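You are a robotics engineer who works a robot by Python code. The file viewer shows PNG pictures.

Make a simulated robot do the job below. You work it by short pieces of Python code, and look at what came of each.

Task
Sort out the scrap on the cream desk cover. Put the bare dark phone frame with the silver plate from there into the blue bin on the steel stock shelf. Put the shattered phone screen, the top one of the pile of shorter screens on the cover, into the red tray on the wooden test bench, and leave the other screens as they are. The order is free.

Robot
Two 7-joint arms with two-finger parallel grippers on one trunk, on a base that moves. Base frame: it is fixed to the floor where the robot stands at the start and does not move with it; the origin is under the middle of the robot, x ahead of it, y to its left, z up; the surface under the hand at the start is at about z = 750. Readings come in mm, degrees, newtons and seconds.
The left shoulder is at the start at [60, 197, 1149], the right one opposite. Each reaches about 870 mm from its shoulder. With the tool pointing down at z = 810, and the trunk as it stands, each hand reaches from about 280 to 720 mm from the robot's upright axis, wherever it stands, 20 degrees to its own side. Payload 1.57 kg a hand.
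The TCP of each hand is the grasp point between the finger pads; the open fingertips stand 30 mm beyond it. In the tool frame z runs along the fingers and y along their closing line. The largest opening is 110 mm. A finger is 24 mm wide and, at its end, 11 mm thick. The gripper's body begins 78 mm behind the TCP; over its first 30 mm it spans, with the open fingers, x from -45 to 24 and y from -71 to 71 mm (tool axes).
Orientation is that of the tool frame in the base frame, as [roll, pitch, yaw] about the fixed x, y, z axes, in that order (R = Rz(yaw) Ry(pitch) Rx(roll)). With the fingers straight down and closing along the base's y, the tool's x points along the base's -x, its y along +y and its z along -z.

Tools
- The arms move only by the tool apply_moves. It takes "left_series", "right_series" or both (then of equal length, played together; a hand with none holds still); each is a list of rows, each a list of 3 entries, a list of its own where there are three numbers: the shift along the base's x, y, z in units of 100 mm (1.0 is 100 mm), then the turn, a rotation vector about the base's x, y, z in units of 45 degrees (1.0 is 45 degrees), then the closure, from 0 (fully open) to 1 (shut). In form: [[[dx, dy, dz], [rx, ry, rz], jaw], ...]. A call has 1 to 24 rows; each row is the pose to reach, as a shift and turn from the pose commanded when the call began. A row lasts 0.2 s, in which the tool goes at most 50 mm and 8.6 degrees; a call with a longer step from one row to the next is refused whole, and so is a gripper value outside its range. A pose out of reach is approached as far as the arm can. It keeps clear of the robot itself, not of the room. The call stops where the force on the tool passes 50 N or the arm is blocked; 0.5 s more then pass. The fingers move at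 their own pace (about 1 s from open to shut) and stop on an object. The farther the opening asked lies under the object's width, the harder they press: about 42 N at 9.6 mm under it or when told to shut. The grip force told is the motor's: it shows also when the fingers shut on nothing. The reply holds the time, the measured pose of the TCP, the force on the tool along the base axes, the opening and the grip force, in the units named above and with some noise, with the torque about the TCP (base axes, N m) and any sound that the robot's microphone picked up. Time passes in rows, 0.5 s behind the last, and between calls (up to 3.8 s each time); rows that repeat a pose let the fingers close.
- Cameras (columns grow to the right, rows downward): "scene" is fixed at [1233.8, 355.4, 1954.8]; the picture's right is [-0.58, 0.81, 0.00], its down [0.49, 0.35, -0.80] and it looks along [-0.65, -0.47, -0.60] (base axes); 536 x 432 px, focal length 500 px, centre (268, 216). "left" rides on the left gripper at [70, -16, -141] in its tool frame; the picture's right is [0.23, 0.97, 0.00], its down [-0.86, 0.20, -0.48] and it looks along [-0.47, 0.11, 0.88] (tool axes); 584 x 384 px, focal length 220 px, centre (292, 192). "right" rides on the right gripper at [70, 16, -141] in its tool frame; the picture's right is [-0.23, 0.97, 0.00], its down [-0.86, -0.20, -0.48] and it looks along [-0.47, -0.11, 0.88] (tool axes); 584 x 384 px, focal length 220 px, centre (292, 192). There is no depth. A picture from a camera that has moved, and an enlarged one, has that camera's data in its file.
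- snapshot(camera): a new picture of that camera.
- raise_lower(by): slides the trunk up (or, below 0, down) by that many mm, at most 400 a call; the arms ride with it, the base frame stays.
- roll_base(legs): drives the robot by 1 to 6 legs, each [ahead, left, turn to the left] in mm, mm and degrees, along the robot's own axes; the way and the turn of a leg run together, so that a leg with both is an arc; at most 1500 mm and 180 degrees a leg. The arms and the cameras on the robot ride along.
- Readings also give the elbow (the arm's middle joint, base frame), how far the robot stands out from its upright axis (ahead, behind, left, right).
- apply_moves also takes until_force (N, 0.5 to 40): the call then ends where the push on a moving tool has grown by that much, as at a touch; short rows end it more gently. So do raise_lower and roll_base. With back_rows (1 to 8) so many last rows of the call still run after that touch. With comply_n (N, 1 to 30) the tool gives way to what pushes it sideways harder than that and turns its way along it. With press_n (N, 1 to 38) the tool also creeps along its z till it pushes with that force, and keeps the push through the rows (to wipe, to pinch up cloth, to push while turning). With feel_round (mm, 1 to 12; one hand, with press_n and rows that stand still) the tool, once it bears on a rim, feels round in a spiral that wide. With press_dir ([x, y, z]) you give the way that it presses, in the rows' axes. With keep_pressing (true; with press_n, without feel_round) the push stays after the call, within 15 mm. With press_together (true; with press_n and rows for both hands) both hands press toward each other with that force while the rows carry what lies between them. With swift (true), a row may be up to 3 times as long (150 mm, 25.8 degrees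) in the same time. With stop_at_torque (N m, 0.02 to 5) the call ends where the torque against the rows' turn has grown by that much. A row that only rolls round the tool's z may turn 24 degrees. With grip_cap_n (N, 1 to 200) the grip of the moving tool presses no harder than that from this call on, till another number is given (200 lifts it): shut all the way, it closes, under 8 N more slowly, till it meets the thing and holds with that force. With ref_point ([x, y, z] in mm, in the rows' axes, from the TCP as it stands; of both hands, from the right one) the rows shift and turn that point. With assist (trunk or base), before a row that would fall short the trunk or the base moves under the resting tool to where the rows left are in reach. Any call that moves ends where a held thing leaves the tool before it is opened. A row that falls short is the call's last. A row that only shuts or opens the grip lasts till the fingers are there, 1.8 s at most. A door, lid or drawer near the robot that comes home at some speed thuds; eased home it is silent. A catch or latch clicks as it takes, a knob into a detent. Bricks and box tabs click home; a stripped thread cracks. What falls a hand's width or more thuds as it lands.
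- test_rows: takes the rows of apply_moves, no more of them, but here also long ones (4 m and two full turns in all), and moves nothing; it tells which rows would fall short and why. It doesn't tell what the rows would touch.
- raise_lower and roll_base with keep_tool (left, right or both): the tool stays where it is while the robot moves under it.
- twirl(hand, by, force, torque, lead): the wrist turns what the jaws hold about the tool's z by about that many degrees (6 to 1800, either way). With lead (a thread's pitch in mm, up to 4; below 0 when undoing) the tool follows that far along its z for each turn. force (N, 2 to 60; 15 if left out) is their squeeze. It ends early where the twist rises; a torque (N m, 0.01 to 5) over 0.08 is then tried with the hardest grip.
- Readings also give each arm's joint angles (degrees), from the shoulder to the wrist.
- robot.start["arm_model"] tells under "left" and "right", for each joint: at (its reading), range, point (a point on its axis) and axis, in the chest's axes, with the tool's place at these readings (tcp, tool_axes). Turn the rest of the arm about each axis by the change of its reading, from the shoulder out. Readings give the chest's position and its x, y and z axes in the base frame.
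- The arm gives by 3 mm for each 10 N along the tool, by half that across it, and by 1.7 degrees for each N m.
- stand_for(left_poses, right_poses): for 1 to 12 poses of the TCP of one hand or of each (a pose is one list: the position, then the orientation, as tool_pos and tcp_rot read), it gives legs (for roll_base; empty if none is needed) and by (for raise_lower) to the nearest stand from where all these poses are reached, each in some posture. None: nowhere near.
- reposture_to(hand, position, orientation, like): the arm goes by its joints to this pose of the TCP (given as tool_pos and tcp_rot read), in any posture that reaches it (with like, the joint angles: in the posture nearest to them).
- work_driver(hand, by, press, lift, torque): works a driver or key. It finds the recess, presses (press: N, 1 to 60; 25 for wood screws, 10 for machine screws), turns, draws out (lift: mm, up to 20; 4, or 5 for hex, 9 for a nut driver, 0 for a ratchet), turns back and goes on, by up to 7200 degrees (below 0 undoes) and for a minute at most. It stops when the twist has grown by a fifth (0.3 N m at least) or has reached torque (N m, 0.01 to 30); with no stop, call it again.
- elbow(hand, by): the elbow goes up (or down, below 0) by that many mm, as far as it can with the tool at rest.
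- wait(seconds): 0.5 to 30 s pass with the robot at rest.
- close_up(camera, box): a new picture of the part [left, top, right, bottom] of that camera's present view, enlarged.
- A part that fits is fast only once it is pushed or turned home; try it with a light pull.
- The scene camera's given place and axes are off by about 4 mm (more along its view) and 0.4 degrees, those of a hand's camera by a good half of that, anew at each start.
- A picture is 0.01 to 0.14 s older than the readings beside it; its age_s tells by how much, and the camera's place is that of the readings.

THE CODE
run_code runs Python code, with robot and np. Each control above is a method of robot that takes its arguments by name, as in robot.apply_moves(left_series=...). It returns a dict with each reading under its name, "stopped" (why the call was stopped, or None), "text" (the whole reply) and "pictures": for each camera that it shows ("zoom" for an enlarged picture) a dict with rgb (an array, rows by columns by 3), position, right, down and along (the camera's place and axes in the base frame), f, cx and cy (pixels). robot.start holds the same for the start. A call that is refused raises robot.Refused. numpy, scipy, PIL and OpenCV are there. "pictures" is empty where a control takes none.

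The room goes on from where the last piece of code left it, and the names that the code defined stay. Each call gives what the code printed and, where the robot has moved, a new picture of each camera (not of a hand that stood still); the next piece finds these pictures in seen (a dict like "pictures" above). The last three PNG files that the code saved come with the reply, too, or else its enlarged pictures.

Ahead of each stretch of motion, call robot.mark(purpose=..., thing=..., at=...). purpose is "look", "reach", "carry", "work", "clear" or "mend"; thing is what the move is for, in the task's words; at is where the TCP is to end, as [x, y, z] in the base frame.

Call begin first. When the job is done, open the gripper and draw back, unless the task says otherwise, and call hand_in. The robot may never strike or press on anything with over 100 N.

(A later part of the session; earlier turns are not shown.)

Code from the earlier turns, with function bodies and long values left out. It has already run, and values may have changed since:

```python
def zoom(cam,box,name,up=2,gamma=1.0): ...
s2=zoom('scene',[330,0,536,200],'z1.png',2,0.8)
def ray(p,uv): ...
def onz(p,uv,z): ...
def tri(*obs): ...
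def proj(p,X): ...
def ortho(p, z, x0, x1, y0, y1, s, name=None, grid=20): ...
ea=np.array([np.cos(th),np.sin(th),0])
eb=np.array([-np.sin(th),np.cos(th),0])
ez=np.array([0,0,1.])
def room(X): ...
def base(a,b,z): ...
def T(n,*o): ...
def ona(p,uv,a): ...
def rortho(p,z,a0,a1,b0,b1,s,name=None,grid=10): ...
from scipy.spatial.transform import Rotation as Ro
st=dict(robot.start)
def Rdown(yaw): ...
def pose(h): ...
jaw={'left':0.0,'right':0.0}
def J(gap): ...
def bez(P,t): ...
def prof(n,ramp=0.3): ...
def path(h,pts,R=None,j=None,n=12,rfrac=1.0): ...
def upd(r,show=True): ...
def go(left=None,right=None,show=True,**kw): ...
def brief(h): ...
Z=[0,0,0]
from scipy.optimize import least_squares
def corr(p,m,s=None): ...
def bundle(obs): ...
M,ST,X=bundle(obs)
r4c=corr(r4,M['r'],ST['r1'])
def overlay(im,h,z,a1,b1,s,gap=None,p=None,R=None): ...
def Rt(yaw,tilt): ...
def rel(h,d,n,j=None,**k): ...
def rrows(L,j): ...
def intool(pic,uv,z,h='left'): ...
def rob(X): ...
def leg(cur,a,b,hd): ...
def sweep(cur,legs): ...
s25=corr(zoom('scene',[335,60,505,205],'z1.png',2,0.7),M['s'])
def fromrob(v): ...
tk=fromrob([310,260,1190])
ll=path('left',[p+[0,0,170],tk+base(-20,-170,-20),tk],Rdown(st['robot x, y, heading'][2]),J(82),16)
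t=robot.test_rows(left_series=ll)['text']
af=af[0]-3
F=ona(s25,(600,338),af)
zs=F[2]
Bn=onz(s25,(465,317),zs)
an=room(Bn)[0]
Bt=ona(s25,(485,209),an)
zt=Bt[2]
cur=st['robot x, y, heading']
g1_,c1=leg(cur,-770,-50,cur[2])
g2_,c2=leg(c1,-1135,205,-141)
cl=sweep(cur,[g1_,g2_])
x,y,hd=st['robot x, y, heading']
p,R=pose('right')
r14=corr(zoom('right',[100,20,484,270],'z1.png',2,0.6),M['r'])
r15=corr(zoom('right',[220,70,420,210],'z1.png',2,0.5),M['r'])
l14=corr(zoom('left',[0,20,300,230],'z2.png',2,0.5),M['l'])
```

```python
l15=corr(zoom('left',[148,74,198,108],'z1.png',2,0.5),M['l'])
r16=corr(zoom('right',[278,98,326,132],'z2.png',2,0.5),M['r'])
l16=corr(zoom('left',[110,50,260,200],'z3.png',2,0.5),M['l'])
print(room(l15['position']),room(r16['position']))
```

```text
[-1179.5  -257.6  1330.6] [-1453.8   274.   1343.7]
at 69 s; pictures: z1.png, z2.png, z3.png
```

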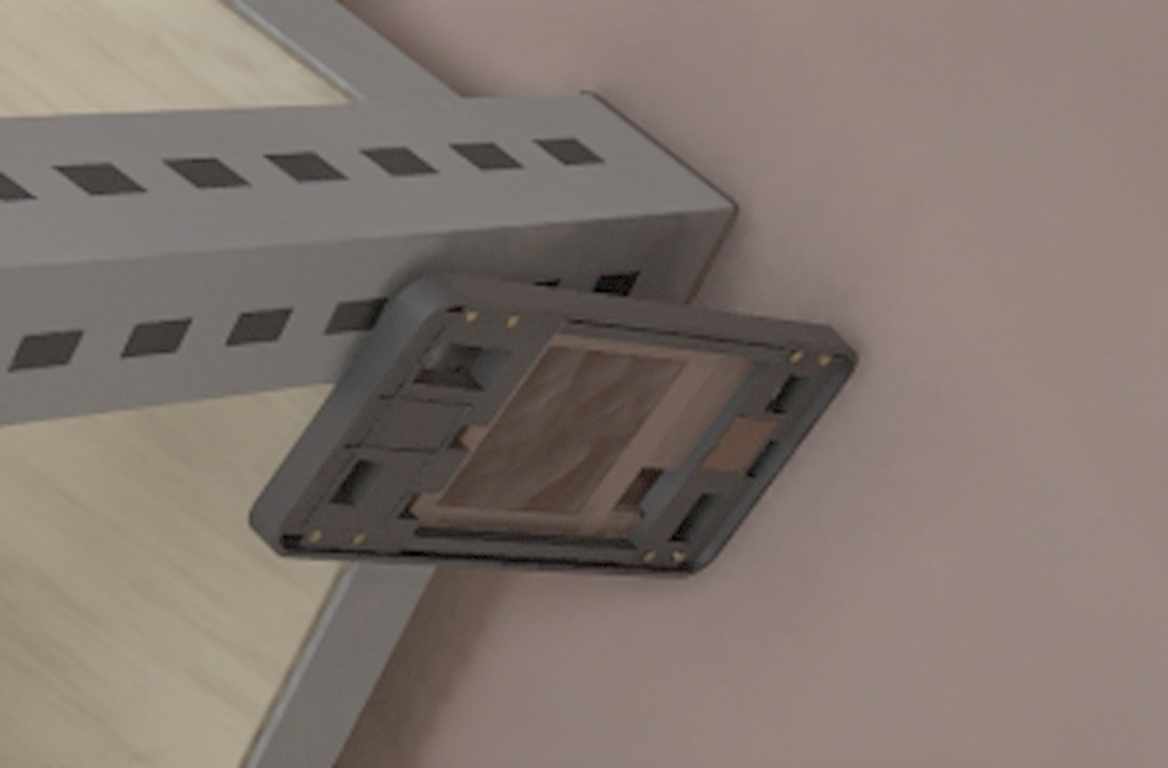

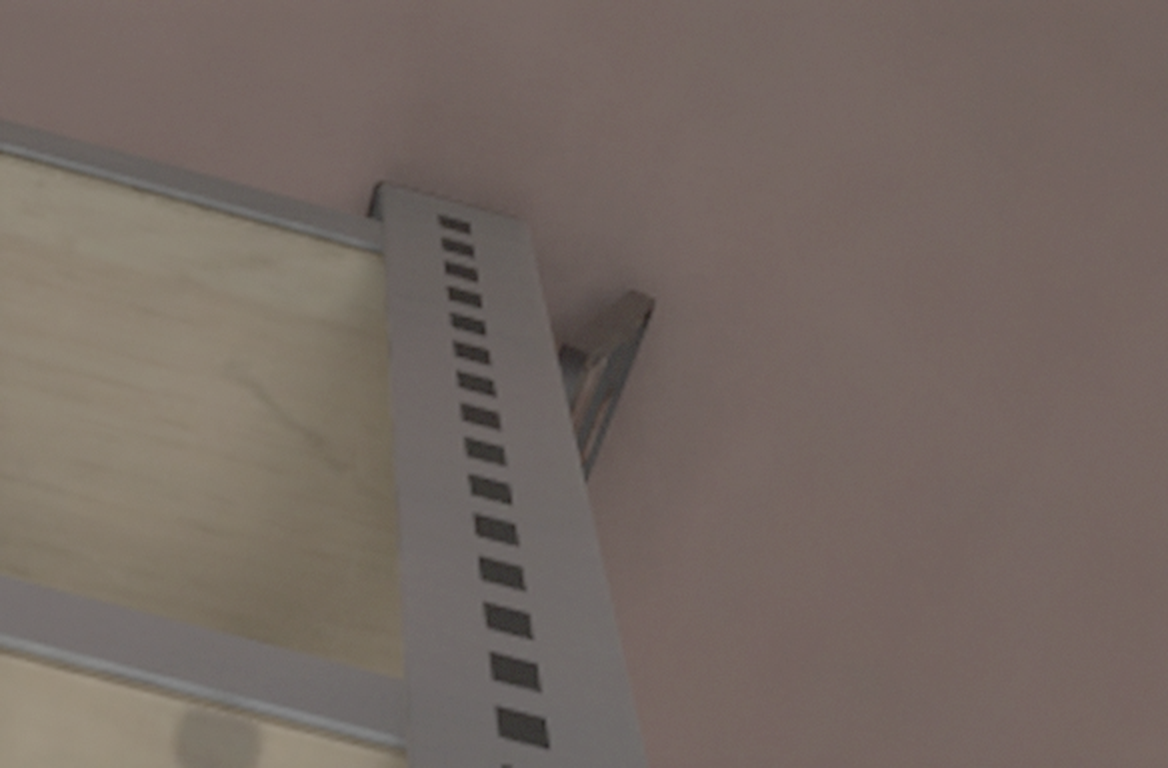

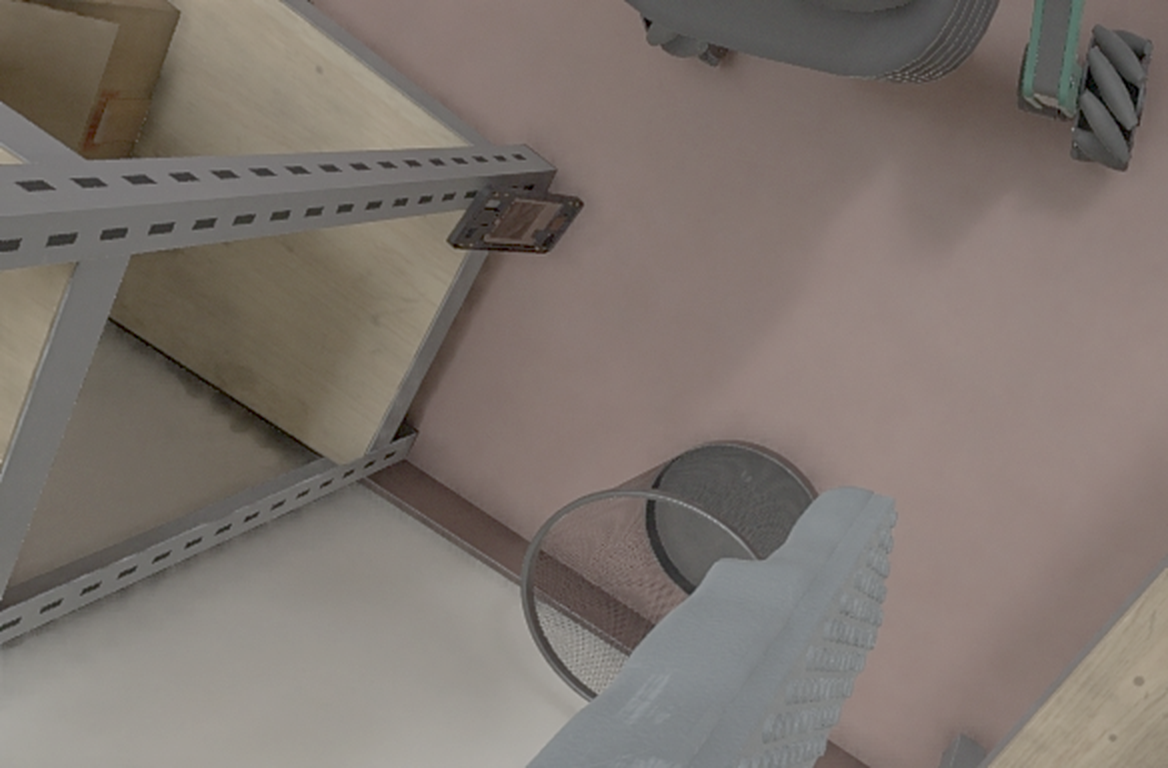

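```python
ks='ABCDEFGH'
axx=(X['F']+X['H']-X['A']-X['C']);axx[2]=0;axx/=np.linalg.norm(axx);ayy=np.cross(ez,axx)
ends=[onz(r4c,uv,785.7) for uv in [(420,113),(560,678)]];sides=[onz(r4c,uv,785.7) for uv in [(345,370),(632,350)]]
c0=axx*np.mean([e@axx for e in ends])+ayy*np.mean([e@ayy for e in sides])+ez*782.8
print('size',abs((ends[1]-ends[0])@axx),abs((sides[1]-sides[0])@ayy))
FM={k:np.array([(X[k]-c0)@axx,(X[k]-c0)@ayy,3.0]) for k in ks};print(FM)
def fitframe(ob,x0,floor=True):
    def f(x):
        Rf=Ro.from_rotvec(x[3:]);e=[]
        for pic,k,uv in ob: e+=list(proj(pic,x[:3]+Rf.apply(FM[k]))-uv)
        if floor:
            for sy in (-28,28): e.append((x[:3]+Rf.apply([-80,sy,-3]))[2]/1.0)
        return e
    s=least_squares(f,x0);Rf=Ro.from_rotvec(s.x[3:]);c=s.x[:3]
    print('res',np.abs(s.fun).max(),'centre',room(c))
    with np.printoptions(precision=3): print('axes',[room(v) for v in Rf.as_matrix().T])
    print('corners',[room(c+Rf.apply([sx*80,sy*37.5,0])) for sx in (-1,1) for sy in (-1,1)])
    return s.x
U=dict(H=(471,316),G=(512,321),F=(315,536),E=(358,538),D=(796,356),C=(824,360),B=(648,556),A=(679,557))
R0=Ro.from_matrix(np.stack([ez,np.cross(-eb,ez),-eb],1))
fx=fitframe([(l15,k,v) for k,v in U.items()],np.r_[base(-1700,190,80),R0.as_rotvec()])
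T('post foot inner',(l15,(590,93)),(r16,(383,183)));T('post foot outer',(l15,(736,207)),(r16,(527,220)))
T('frame bottom near',(l15,(856,355)),(r16,(654,302)))
print('post back',room(onz(l15,(690,300),0)),'rear post',room(onz(l16,(416,432),0)))
def onb(p,uv,b):
    o,d=ray(p,uv); return o+d*(b-o@eb)/(d@eb)
print('rail top/bottom',[room(onb(l15,uv,205)) for uv in [(352,565),(252,765),(436,566),(334,765)]])
print('mid rail',[room(onb(l16,uv,205)) for uv in [(78,262),(130,257)]])
print('waste',[room(onz(l16,uv,0)) for uv in [(647,510),(730,442)]],[room(onz(l16,uv,290)) for uv in [(523,590),(620,493)]])
T('bin near-left rim',(s25,(415,210)),(r14,(309,355)));T('bin near-right rim',(s25,(558,207)),(r14,(142,315)));T('bin near-right foot',(s25,(533,316)),(r14,(212,294)))
```

```text
size 160.6486881859403 75.1272760576921
{'A': array([-68.4,  31.3,   3. ]), 'B': array([-56.4,  31.3,   3. ]), 'C': array([-68.4, -32.8,   3. ]), 'D': array([-56.5, -32.8,   3. ]), 'E': array([49.9, 31.3,  3. ]), 'F': array([64. , 31.3,  3. ]), 'G': array([ 49.9, -32.8,   3. ]), 'H': array([ 63.9, -32.8,   3. ])}
res 0.8396559246452853 centre [-1662.9   164.5    79.2]
axes [array([0.019, 0.171, 0.985]), array([-0.995,  0.102,  0.002]), array([-0.1  , -0.98 ,  0.172])]
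corners [array([-1627.1,   147. ,     0.3]), array([-1701.7,   154.6,     0.4]), array([-1624. ,   174.3,   157.9]), array([-1698.6,   182. ,   158. ])]
post foot inner [-1389.   -847.3    15.3] room [-1612.6   215.7    15.3] [2.3 2.3]
post foot outer [-1364.9  -875.9    15.6] room [-1611.9   178.3    15.6] [2.6 2.6]
frame bottom near [-1350.2  -911.1    14.7] room [-1622.7   141.6    14.7] [2.7 2.7]
post back [-1645.4   181.4     0. ] rear post [-1983.   180.     0.]
rail top/bottom [array([-1739.4,   205. ,    36.2]), array([-1800. ,   205. ,    32.9]), array([-1745.4,   205. ,    -8.9]), array([-1807.7,   205. ,   -11.8])]
mid rail [array([-1681.6,   205. ,   561.6]), array([-1683.4,   205. ,   518.8])]
waste [array([-1889.4,   -74.4,     0. ]), array([-1751.2,  -108.2,    -0. ])] [array([-1887.6,   -61.4,   290. ]), array([-1736.6,   -86.7,   290. ])]
bin near-left rim [-1596.9  -679.2   724.7] room [-1668.5   477.1   724.7] [0.9 0.9]
bin near-right rim [-1692.6  -564.9   723.6] room [-1670.9   626.2   723.6] [0.7 0.7]
bin near-right foot [-1691.6  -568.1   601.5] room [-1672.1   623.1   601.5] [0.9 0.9]
at 69 s; pictures: none, as the robot has not moved
```

```python
OB=dict(post=(-1650,-1608,175,218,0,2000),post2=(-1650,-1608,1030,1080,0,2000),low=(-1990,-1610,178,1075,55,112),mid=(-1990,-1610,178,1075,555,602),up=(-1990,-1610,178,1075,1052,1105),
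        wall=(-2100,-1990,-1100,1500,0,2500),bench=(-2000,-420,-1100,-465,0,865),yellow=(-1915,-1680,283,440,600,726),floor=(-3000,3000,-3000,3000,-50,0),
        binN=(-1674,-1669,477,626,600,724),binL=(-1900,-1669,477,481,600,724),binR=(-1900,-1669,622,626,600,724),binF=(-1900,-1895,477,626,600,724))
def handpts(gap):
    P=[]
    for sy in (-1,1):
        for z in (30,10,-20,-50,-80):
            for x in (-12,12):
                for y in (0,11 if z>0 else 16): P.append([x,sy*(gap/2+y),z,0])
        for z in (-78,-120):
            for x in (-24,24):
                for y in (18,36,54): P.append([x,sy*y,z,0])
            P.append([-45,sy*16,z,0])
    P+=[[0,0,-135,36],[0,0,-160,38],[0,0,-200,36],[0,0,-243,43],[76,17,-150,21]]
    return np.array(P,float)
def clear(p,R,gap,extra=None,sh=None):
    H=handpts(gap)
    if extra is not None: H=np.vstack([H,np.c_[extra,np.zeros(len(extra))]])
    W=p+R.apply(H[:,:3]);rad=H[:,3]
    if sh is not None:
        w=p+R.apply([0,0,-243]);d=w-sh;n=np.linalg.norm(d);u=d/n;upv=ez-u*u[2];upv/=np.linalg.norm(upv)
        e=sh+d/2+upv*np.sqrt(max(0,313**2-n*n/4))
        W=np.vstack([W,[e+(w-e)*t for t in np.linspace(0,1,8)]]);rad=np.r_[rad,[52]*8]
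    Q=np.c_[W@ea,W@eb,W[:,2]];out={}
    for k,b in OB.items():
        lo=np.array(b[0::2]);hi=np.array(b[1::2])
        out[k]=(np.linalg.norm(np.maximum(np.maximum(lo-Q,Q-hi),0),axis=1)-rad).min()
    out['waste']=(np.hypot(np.maximum(np.hypot(Q[:,0]-WB[0],Q[:,1]-WB[1])-WB[2],0),np.maximum(Q[:,2]-300,0))-rad).min()
    return out
def shoulder(): return np.array(st['chest position'])+np.array(st['chest axes']).T@[58,-196,1]
def check(rows,extra=None,dz=0):
    p,R=pose('right');best={}
    for i,rw in enumerate(rows):
        c=clear(p+100*np.array(rw[0])+[0,0,dz],Ro.from_rotvec(np.radians(45*np.array(rw[1])))*R,75 if rw[2]==1 else 110*(1-rw[2]),extra,shoulder()+[0,0,dz])
        for k,v in c.items():
            if k not in best or v<best[k][0]: best[k]=(round(v),i+1)
    print({k:v for k,v in best.items() if v[0]<120});return min(v[0] for v in best.values())
w=np.array([room(onz(r15,uv,290)) for uv in [(643,590),(790,450),(910,560),(765,693)]]);print(w)
s_=least_squares(lambda c:np.hypot(w[:,0]-c[0],w[:,1]-c[1])-c[2],[-1800,-150,120]);WB=s_.x;print(WB)
cF=fx[:3];RF=Ro.from_rotvec(fx[3:]);nF=RF.apply([0,0,-1]);yawF=np.degrees(np.arctan2(nF[1],nF[0]))
Rg=Rt(yawF,35);G=cF+RF.apply([-22,0,0])-Rg.apply([0,0,15]);print(yawF,room(G))
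pre=G-Rg.apply([0,0,115])
D=620
rr=path('right',[base(-1470,130,1130),base(-1560,30,900),pre+[0,0,D]],Rg,J(100),23)
check(rr)
for dz in (-150,-300,-450,-D): check(rr[-1:],dz=dz)
print({k:round(v) for k,v in clear(G,Rg,95,None,shoulder()-[0,0,D]).items() if v<120})
print(robot.test_rows(right_series=rr)['text'])
```

```text
[[-1867.6   -55.1   290. ]
 [-1702.1  -136.4   290. ]
 [-1773.1  -289.4   290. ]
 [-1943.4  -212.3   290. ]]
[-1823.1  -173.3   126.4]
123.1526263784154 [-1664.2   152.2    69.8]
{'post': (42, 1), 'up': (84, 9)}
{'post': (67, 1), 'mid': (60, 1), 'up': (116, 1)}
{'post': (67, 1), 'mid': (98, 1)}
{'post': (67, 1), 'waste': (99, 1)}
{'post': (67, 1), 'low': (68, 1), 'mid': (113, 1), 'waste': (18, 1)}
{'post': 1, 'low': 3, 'mid': 92, 'floor': 38, 'waste': 58}
every row is in reach
at 69 s; pictures: scene
```

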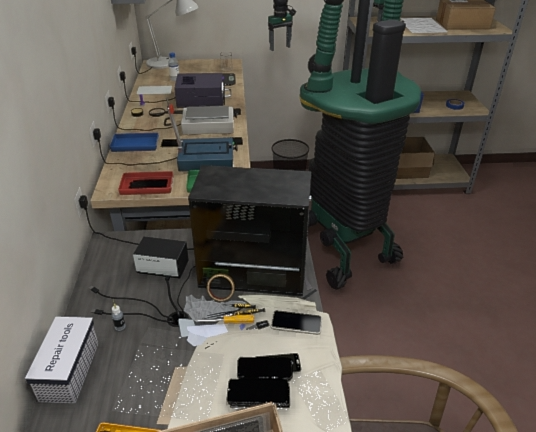

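```python
pre=G-Rg.apply([0,0,80])+base(12,0,40)
jaw['right']=J(25)
rr=path('right',[base(-1470,130,1130),base(-1560,50,900),pre+[0,0,D]],Rg,J(96),23)
m=min([check(rr)]+[check(rr[-1:],dz=dz) for dz in (-100,-200,-450,-D)])
t=robot.test_rows(right_series=rr)['text'];print(t)
assert m>30 and 'every row' in t
robot.mark(purpose='mend',thing='bare dark phone frame with the silver plate',at=G.tolist())
r=go(right=rr)
print('tcp',room(pose('right')[0]),'elbow',room(np.array(st['right_elbow'])),'left',room(pose('left')[0]),room(np.array(st['left_elbow'])))
```

```text
{'post': (42, 1), 'up': (79, 11)}
{'post': (47, 1), 'mid': (85, 1), 'up': (105, 1)}
{'post': (47, 1), 'mid': (39, 1), 'up': (117, 1)}
{'post': (47, 1), 'waste': (119, 1)}
{'post': (47, 1), 'low': (60, 1), 'mid': (105, 1), 'waste': (42, 1)}
every row is in reach
time_s: 73.9
left_tool_pos: [-765.2, -1012.1, 1190.5]
left_tcp_rot: [-179.5, -0.1, 66.4]
left_ft_force: [-0.8, -0.2, -0.3]
left_wrist_torque: [0.03, 0.01, -0.03]
left_finger_gap: 82.1
left_grip_force: 0.0
left_joint angles: [12.1, -16.7, -1.2, 117.3, 0.2, 79.4, -13.3]
left_elbow: [-708.7, -704.8, 1459.2]
right_tool_pos: [-1355.0, -959.5, 794.3]
right_tcp_rot: [-179.7, 34.9, -56.6]
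right_ft_force: [-0.6, -0.6, -0.3]
right_wrist_torque: [0.03, 0.0, 0.01]
right_finger_gap: 94.1
right_grip_force: 0.1
right_joint angles: [1.0, 69.3, 2.7, 75.2, -35.3, 62.3, 148.0]
right_elbow: [-1204.8, -880.0, 1227.8]
right joints allow a turn about the tool's z of: [50.0, -330.0]
trunk travel left (down, up): [-644.0, 346.0]
robot x, y, heading: [-875.6, -625.7, -113.4]
stands out: [633.0, 322.0, 313.0, 360.0]
chest position: [-877.0, -628.3, 1148.5]
chest axes: [[-0.3983, -0.9173, -0.0019], [0.9173, -0.3983, 0.0001], [-0.0008, -0.0017, 1.0]]
tcp [-1656.9   107.1   794.3] elbow [-1490.1    74.3  1227.8] left [-1231.6  -305.   1190.5] [-994.3 -101.7 1459.2]
at 74 s; pictures: scene, right
```

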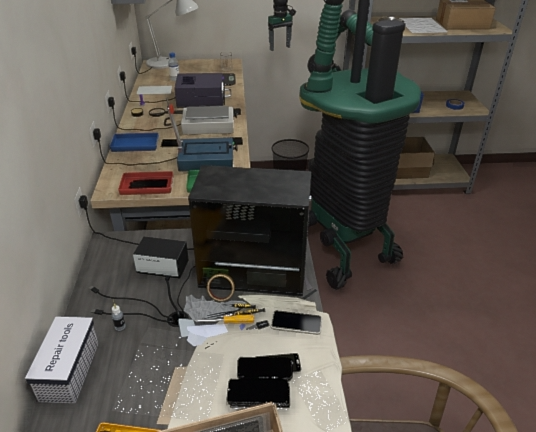

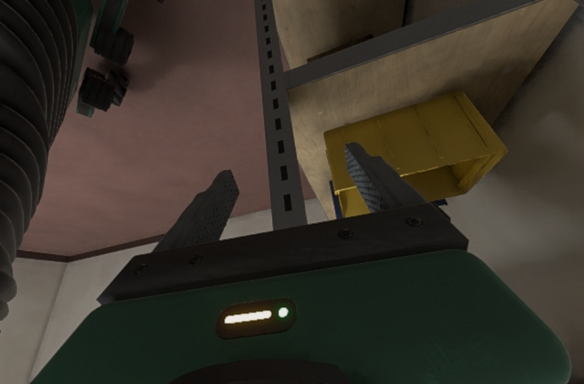

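```python
Rc=corr(seen['right'],M['r'])
print([room(onb(Rc,uv,180)) for uv in [(288,203),(284,173),(281,146),(277,123),(275,102)]])
print([room(onb(l14,uv,180)) for uv in [(41,309),(106,302),(164,296),(218,291),(263,285)]])
p,R=pose('right');tips=[room(p+R.apply([-12,sy*58,30])) for sy in (-1,1)];print(tips)
assert max(t[1] for t in tips)<150
r=upd(robot.raise_lower(by=-400),False);brief('right')
l17=corr(zoom('left',[20,20,300,260],'z1.png',2,0.55),M['l'])
s31=corr(zoom('scene',[250,80,440,230],'z2.png',2,0.55),M['s'])
```

```text
[array([-1635.4,   180. ,   772.5]), array([-1635.1,   180. ,   734.2]), array([-1635.7,   180. ,   694.9]), array([-1634.2,   180. ,   656. ]), array([-1635.1,   180. ,   616.9])]
[array([-1634.9,   180. ,   811.4]), array([-1635.1,   180. ,   774. ]), array([-1635.5,   180. ,   736.1]), array([-1636.5,   180. ,   695.9]), array([-1635.6,   180. ,   658.8])]
[array([-1596.4,   128.1,   776.8]), array([-1711.8,   139.8,   776.3])]
{'stopped': None, 'time_s': 79.2, 'right_tool_pos': [-1355.4, -958.4, 394.8], 'right_tcp_rot': [-179.7, 34.9, -56.6], 'right_ft_force': [-0.3, -1.0, 0.0], 'right_wrist_torque': [0.0, -0.04, 0.05], 'right_finger_gap': 94.1, 'right_grip_force': 0.1}
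at 79 s; pictures: scene, right, left, z1.png, z2.png
```

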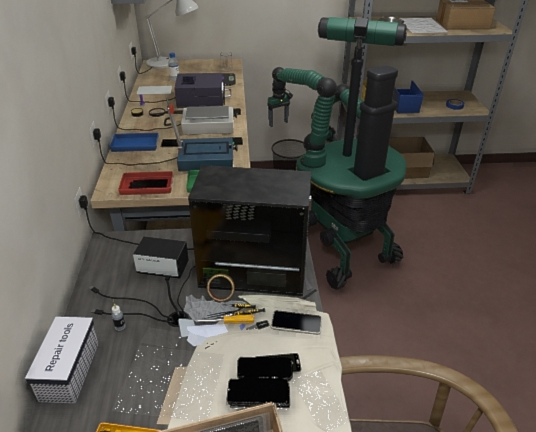

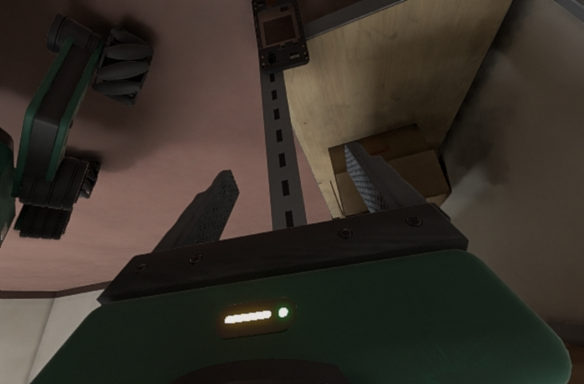

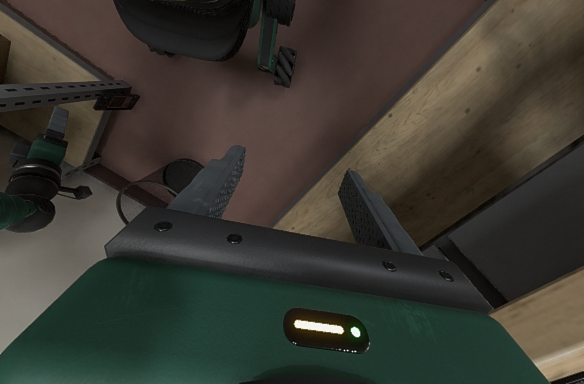

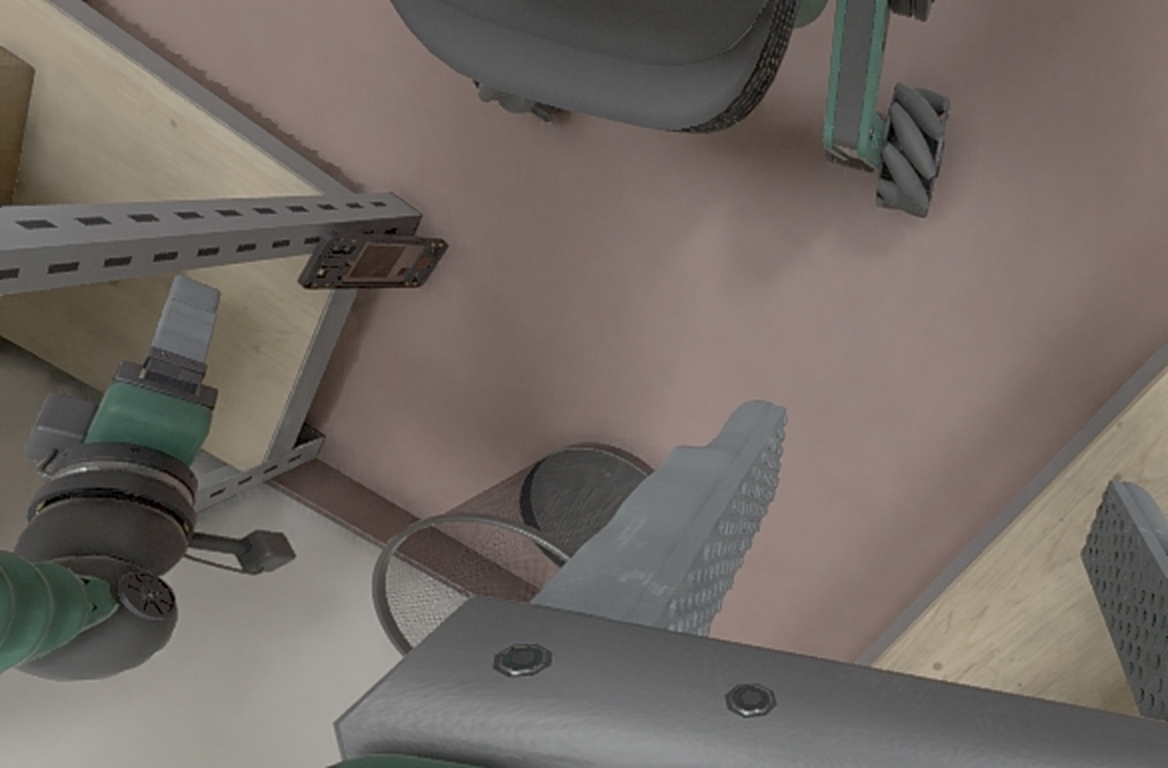

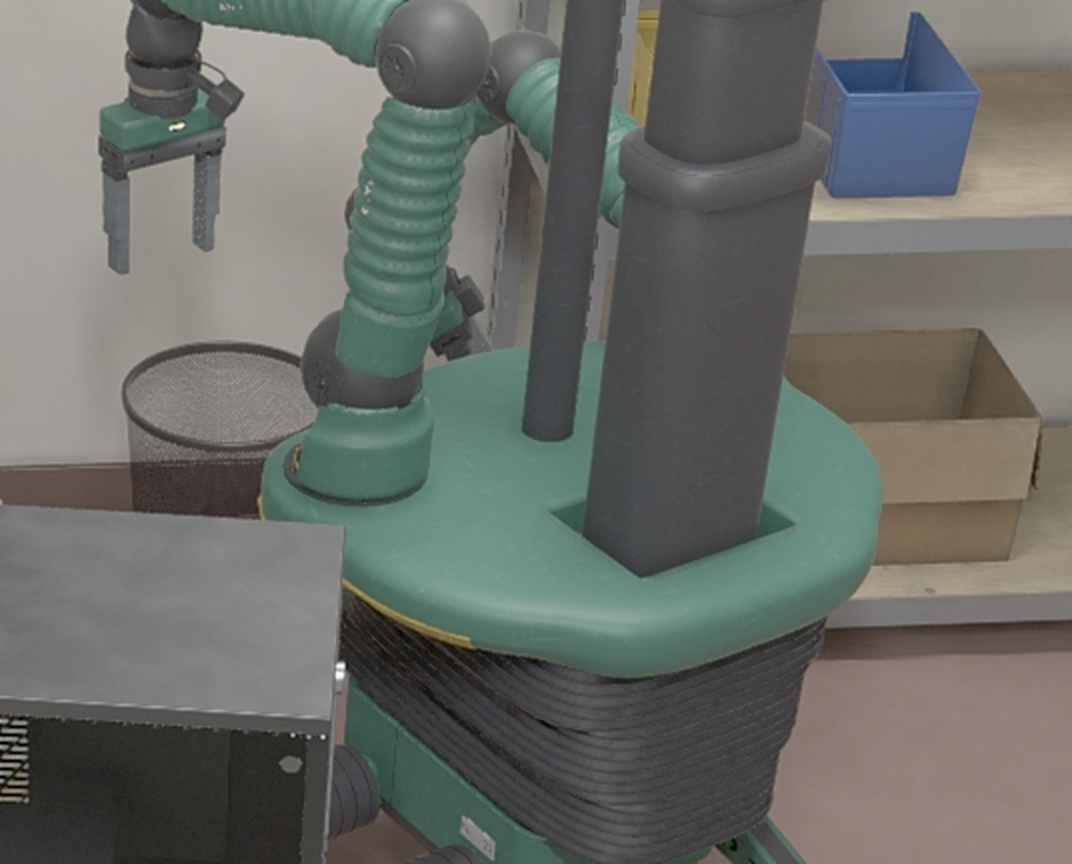

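```python
rim=[(r15,uv) for uv in [(643,590),(790,450),(910,560),(765,693)]]+[(l17,uv) for uv in [(375,590),(460,515),(560,553),(400,648)]]+[(s31,uv) for uv in [(123,392),(225,343),(225,447)]]
def fr(c): return [np.hypot(*(room(onz(p_,uv,c[3]))[:2]-c[:2]))-c[2] for p_,uv in rim]
s_=least_squares(fr,[*WB,290]);print(s_.x,s_.fun);WB=s_.x[:3]
hold=[[Z,Z,jaw['right']]]
m=min(check(hold,dz=dz) for dz in (-100,-160,-220))
r17=corr(zoom('right',[225,0,345,80],'t.png',2,0.5),M['r'])
assert m>25
r=upd(robot.raise_lower(by=-220),False);brief('right')
r18=corr(zoom('right',[170,30,420,220],'z1.png',2,0.5),M['r'])
c=proj(corr(robot.snapshot(camera='left')['pictures']['left'],M['l']),cF);print(c)
l18=corr(zoom('left',[max(0,int(c[0]-60)),int(c[1]-35),max(0,int(c[0]-60))+110,int(c[1]+40)],'z2.png',2,0.5),M['l'])
```

```text
[-1824.4  -171.3   126.9   289.4] [-3.   0.1  2.  -0.7  1.2 -0.1 -4.9  2.8 -1.9 -0.3  4.8]
{'post': (45, 1), 'mid': (108, 1), 'waste': (77, 1)}
{'post': (45, 1), 'low': (107, 1), 'mid': (103, 1), 'waste': (44, 1)}
{'post': (45, 1), 'low': (58, 1), 'mid': (103, 1), 'waste': (43, 1)}
{'stopped': None, 'time_s': 82.6, 'right_tool_pos': [-1354.6, -959.7, 174.9], 'right_tcp_rot': [-179.5, 35.0, -56.7], 'right_ft_force': [-0.9, -0.5, -0.3], 'right_wrist_torque': [-0.01, 0.0, 0.03], 'right_finger_gap': 94.1, 'right_grip_force': 0.0}
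[ 62.7 112.2]
at 83 s; pictures: scene, right, left, t.png, z1.png, z2.png
```

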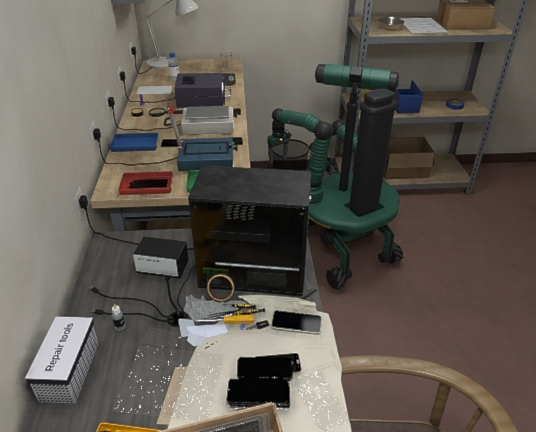

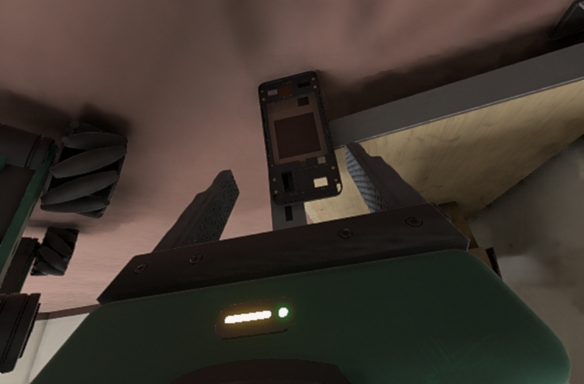

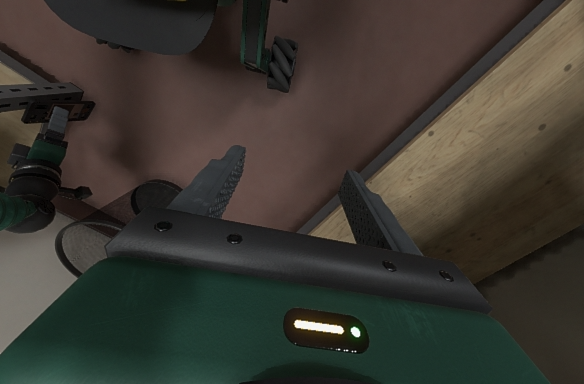

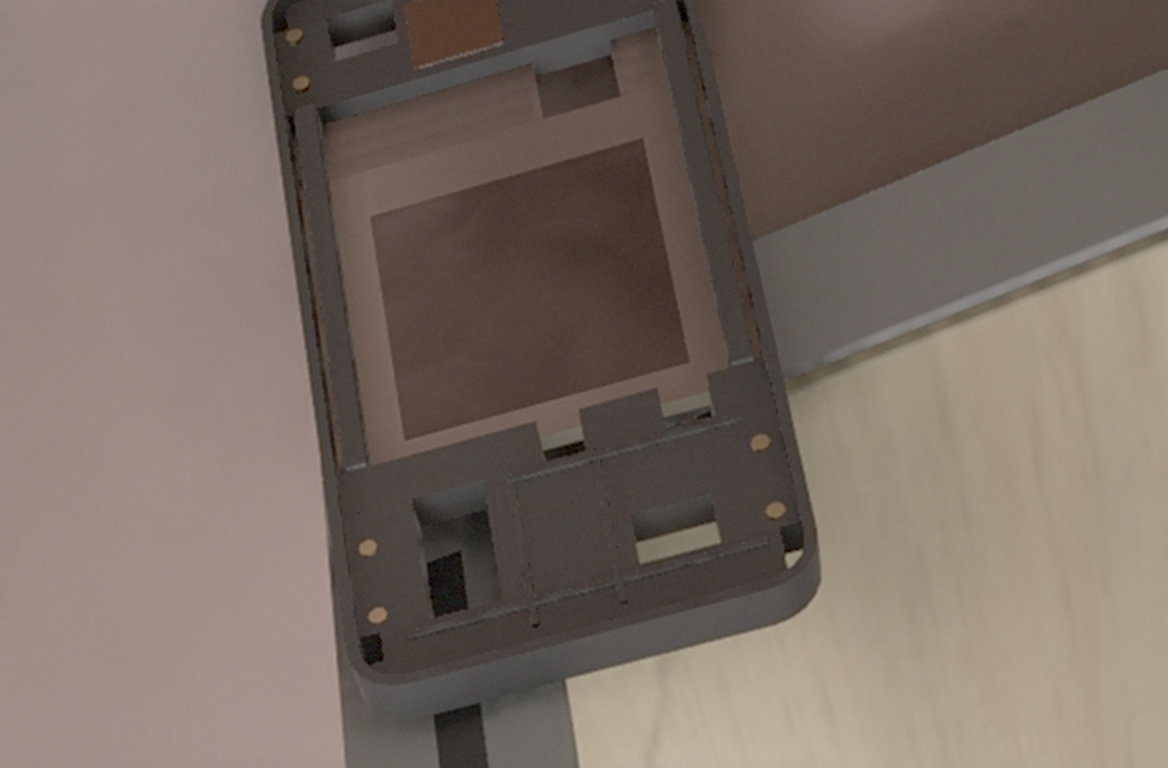

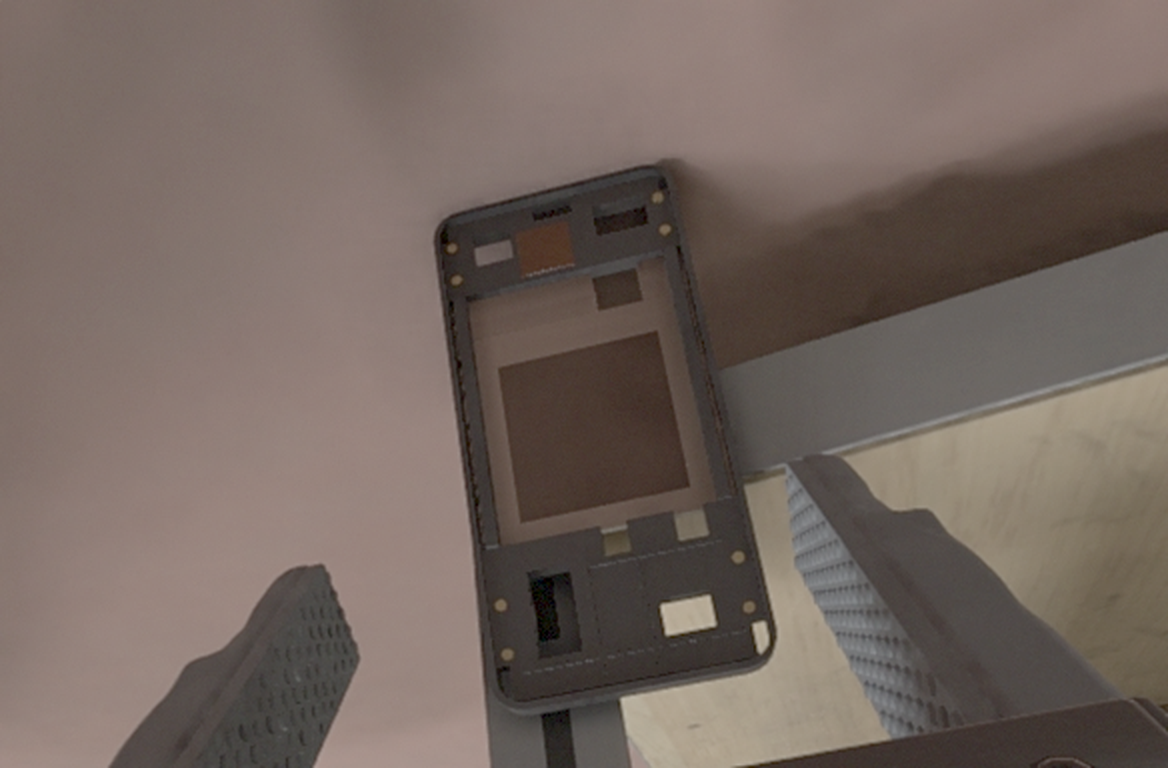

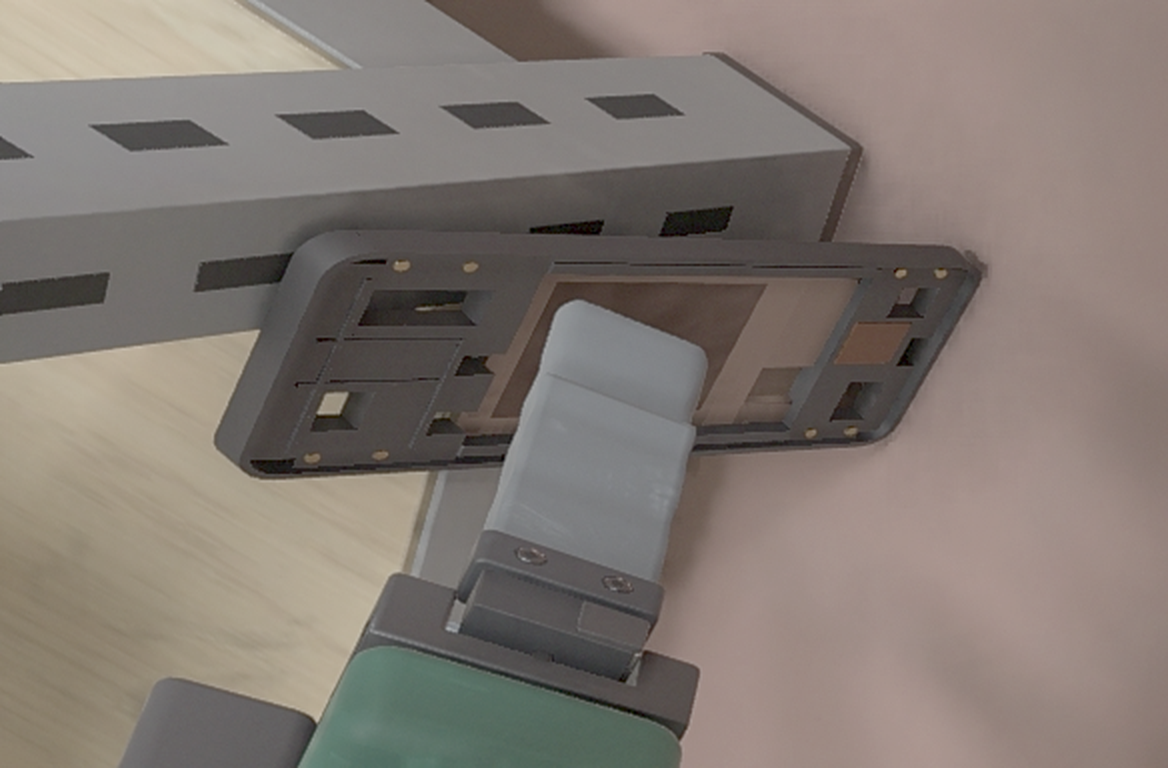

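```python
U18=dict(C=(452,248),D=(457,280),A=(657,198),B=(665,230),G=(501,606),H=(507,654),E=(738,557),F=(749,607))
U17=dict(C=(294,36),D=(301,83),G=(368,548),H=(377,615),E=(760,442),F=(775,510))
UL=dict(H=(402,266),G=(470,267),D=(901,273),C=(940,273),F=(311,458),E=(380,455),B=(811,433),A=(850,432))
fl=fitframe([(l18,k,v) for k,v in UL.items()],fx,False)
f7=fitframe([(r17,k,v) for k,v in U17.items()],fx,False)
fx=fitframe([(r18,k,v) for k,v in U18.items()],fx,False)
print('post foot',room(onz(l18,(855,150),3)),room(onz(l18,(715,55),3)))
for b in (180,184,188):
    print(b,'rail',[room(onb(r18,uv,b)) for uv in [(900,315),(900,436)]],[room(onb(r17,uv,b)) for uv in [(950,158),(950,312)]],[room(onb(l18,uv,b)) for uv in [(425,530)]])
```

```text
res 1.286998261012286 centre [-1661.2   166.2    80.6]
axes [array([0.02 , 0.168, 0.986]), array([-0.995,  0.101,  0.003]), array([-0.099, -0.98 ,  0.17 ])]
corners [array([-1625.4,   148.9,     1.6]), array([-1700.1,   156.5,     1.8]), array([-1622.3,   175.9,   159.3]), array([-1696.9,   183.5,   159.5])]
res 0.36074724042850903 centre [-1658.7   166.3    78.3]
axes [array([0.02 , 0.17 , 0.985]), array([-0.995,  0.103,  0.003]), array([-0.101, -0.98 ,  0.171])]
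corners [array([-1623. ,   148.8,    -0.7]), array([-1697.6,   156.5,    -0.5]), array([-1619.7,   176. ,   157. ]), array([-1694.3,   183.7,   157.2])]
res 0.8840260719783828 centre [-1659.3   166.1    79. ]
axes [array([0.021, 0.172, 0.985]), array([-0.994,  0.106,  0.003]), array([-0.103, -0.979,  0.174])]
corners [array([-1623.7,   148.3,     0.1]), array([-1698.3,   156.3,     0.3]), array([-1620.3,   175.9,   157.6]), array([-1694.9,   183.8,   157.9])]
post foot [-1618.6   184.1     3. ] [-1618.7   222.      3. ]
180 rail [array([-1750.4,   180. ,    61. ]), array([-1738.8,   180. ,   101.8])] [array([-1730.9,   180. ,    64. ]), array([-1723. ,   180. ,   105.4])] [array([-1727.8,   180. ,   105. ])]
184 rail [array([-1751.5,   184. ,    57.4]), array([-1739.8,   184. ,    98.9])] [array([-1731.7,   184. ,    56.3]), array([-1723.7,   184. ,    98.4])] [array([-1732.8,   184. ,    99.4])]
188 rail [array([-1752.7,   188. ,    53.8]), array([-1740.7,   188. ,    96.1])] [array([-1732.5,   188. ,    48.5]), array([-1724.4,   188. ,    91.4])] [array([-1737.9,   188. ,    93.9])]
at 83 s; pictures: none, as the robot has not moved
```

```python
OB['post']=(-1655,-1615,181,222,0,2000);OB['low']=(-1990,-1617,183,1075,57,102)
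cF=fx[:3];RF=Ro.from_rotvec(fx[3:]);yF=RF.apply([0,1,0]);yawF=np.degrees(np.arctan2(yF[1],yF[0]))-90
Rg=Rt(yawF,35);G=cF+RF.apply([-27,0,0])-Rg.apply([0,0,14]);print(yawF,room(G))
rr=path('right',[G-Rg.apply([0,0,65]),G-Rg.apply([0,0,18])],Rg,None,6)
e=np.array(rr[-1][0]);dzv=Rg.apply([0,0,1])/100
check(rr+[[(e+18*dzv).tolist(),rr[-1][1],rr[-1][2]]])
t=robot.test_rows(right_series=rr+[[(e+18*dzv).tolist(),rr[-1][1],rr[-1][2]]])['text'];print(t)
assert 'every row' in t
r=go(right=rr,show=False);brief('right')
r=go(right=[[(dzv*s).tolist(),Z,jaw['right']] for s in (4,8,12,15.5,18)],until_force=2.5,show=False);brief('right');print(room(pose('right')[0]))
r19=corr(zoom('right',[170,60,420,240],'z1.png',2,0.5),M['r'])
l19=corr(zoom('left',[2,77,112,152],'z2.png',2,0.5),M['l'])
```

```text
-237.06018393413294 [-1660.7   153.5    63.8]
{'post': (8, 7), 'low': (7, 6), 'mid': (92, 7), 'floor': (32, 7), 'waste': (36, 3)}
every row is in reach
{'stopped': None, 'time_s': 84.6, 'right_tool_pos': [-1381.8, -933.8, 75.3], 'right_tcp_rot': [179.5, 35.1, -57.2], 'right_ft_force': [-0.5, 0.4, -0.6], 'right_wrist_torque': [-0.06, 0.0, -0.01], 'right_finger_gap': 94.1, 'right_grip_force': 0.1}
{'stopped': None, 'time_s': 86.1, 'right_tool_pos': [-1388.7, -925.3, 64.1], 'right_tcp_rot': [179.5, 35.1, -57.2], 'right_ft_force': [-0.2, -1.0, 0.6], 'right_wrist_torque': [0.01, -0.01, 0.02], 'right_finger_gap': 94.1, 'right_grip_force': 0.1}
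[-1661.5   154.8    64.1]
at 86 s; pictures: scene, right, z1.png, z2.png
```

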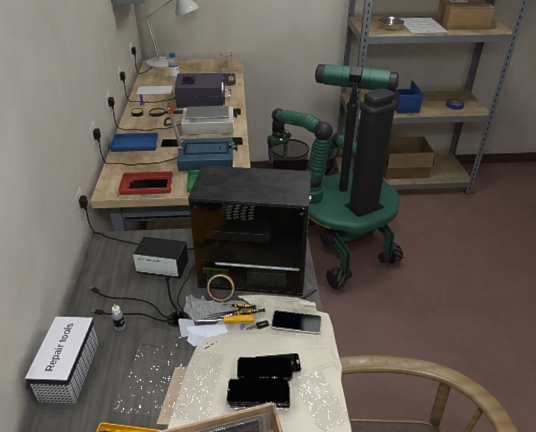

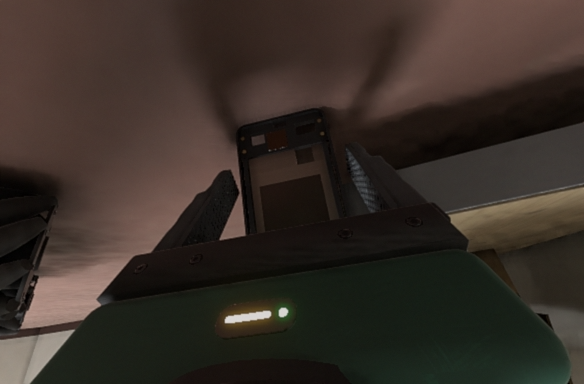

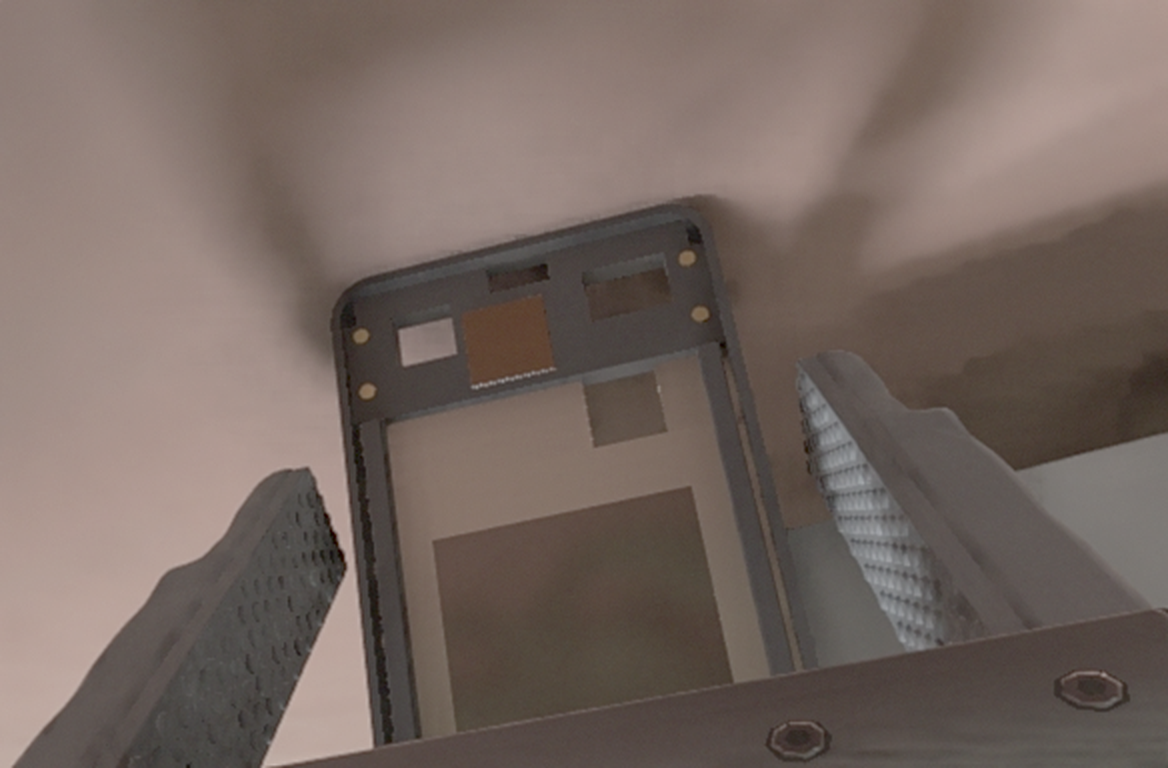

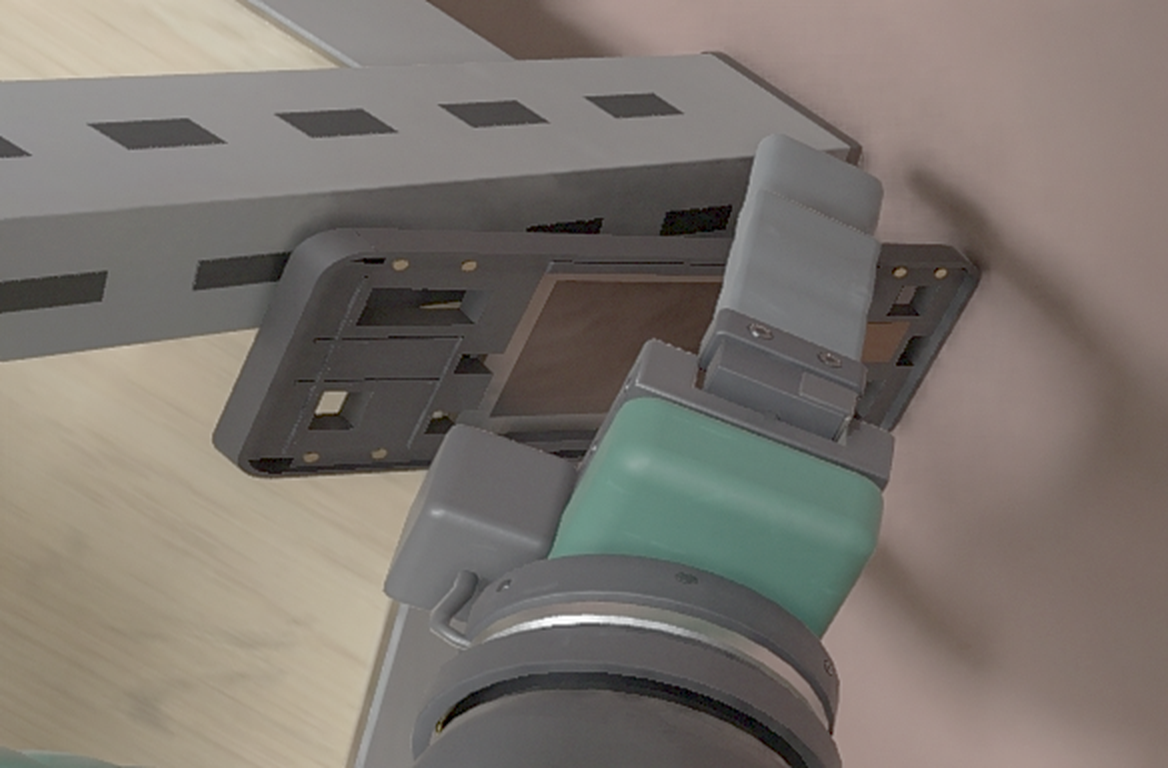

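```python
p,R=pose('right')
def onplane(pic,uv,c,n):
    o,d=ray(pic,uv);return o+d*((c-o)@n)/(d@n)
nF=RF.apply([0,0,1])
edges=[R.inv().apply(onplane(r19,uv,cF+3*nF,nF)-p) for uv in [(349,500),(757,420)]]
pads=[intool(r19,uv,30,'right') for uv in [(309,468),(796,364)]]
print(edges,pads)
off=float(np.mean([e[1] for e in edges])-np.mean([e[1] for e in pads]));print(off)
assert abs(off)<4
d=(R.apply([0,off,0])/100).tolist()
r=go(right=[[d,Z,J(88)],[d,Z,1.0]],grip_cap_n=25,show=False);brief('right')
assert 71<st['right_finger_gap']<78
p,R=pose('right')
cT=R.inv().apply(cF-p);cT[1]=0;RT=R.inv()*RF
FP=np.array([cT+RT.apply([x,y,z]) for x in np.linspace(-80.5,80.5,9) for y in (-37.6,0,37.6) for z in (-3,3)])
print(cT,RT.as_matrix().round(2).tolist())
k1=corr(zoom('right',[170,60,420,240],'z1.png',2,0.5),M['r'])
r=go(right=rel('right',base(3,-16,22),4),show=False);brief('right')
k2=corr(zoom('right',[170,60,420,240],'z2.png',2,0.5),M['r'])
l20=corr(zoom('left',[2,77,112,152],'z3.png',2,0.5),M['l'])
```

```text
[array([  9.4, -39.1,  17.2]), array([ 8.2, 36.4, 16.3])] [array([ 12.7, -49.1,  30. ]), array([12. , 46.5, 30. ])]
-0.06607833872638835
{'stopped': None, 'time_s': 87.2, 'right_tool_pos': [-1388.4, -925.4, 62.1], 'right_tcp_rot': [179.9, 35.2, -57.1], 'right_ft_force': [0.1, -1.0, 0.5], 'right_wrist_torque': [0.0, -0.01, -0.03], 'right_finger_gap': 74.8, 'right_grip_force': 17.6}
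[-19.3   0.   -7.1] [[-0.71, -0.0, 0.7], [-0.0, 1.0, 0.0], [-0.7, -0.0, -0.71]]
{'stopped': None, 'time_s': 88.5, 'right_tool_pos': [-1375.1, -936.7, 84.6], 'right_tcp_rot': [180.0, 35.2, -57.0], 'right_ft_force': [0.2, 0.9, 0.1], 'right_wrist_torque': [-0.01, 0.0, -0.01], 'right_finger_gap': 74.5, 'right_grip_force': 24.5}
at 89 s; pictures: scene, right, z1.png, z2.png, z3.png
```

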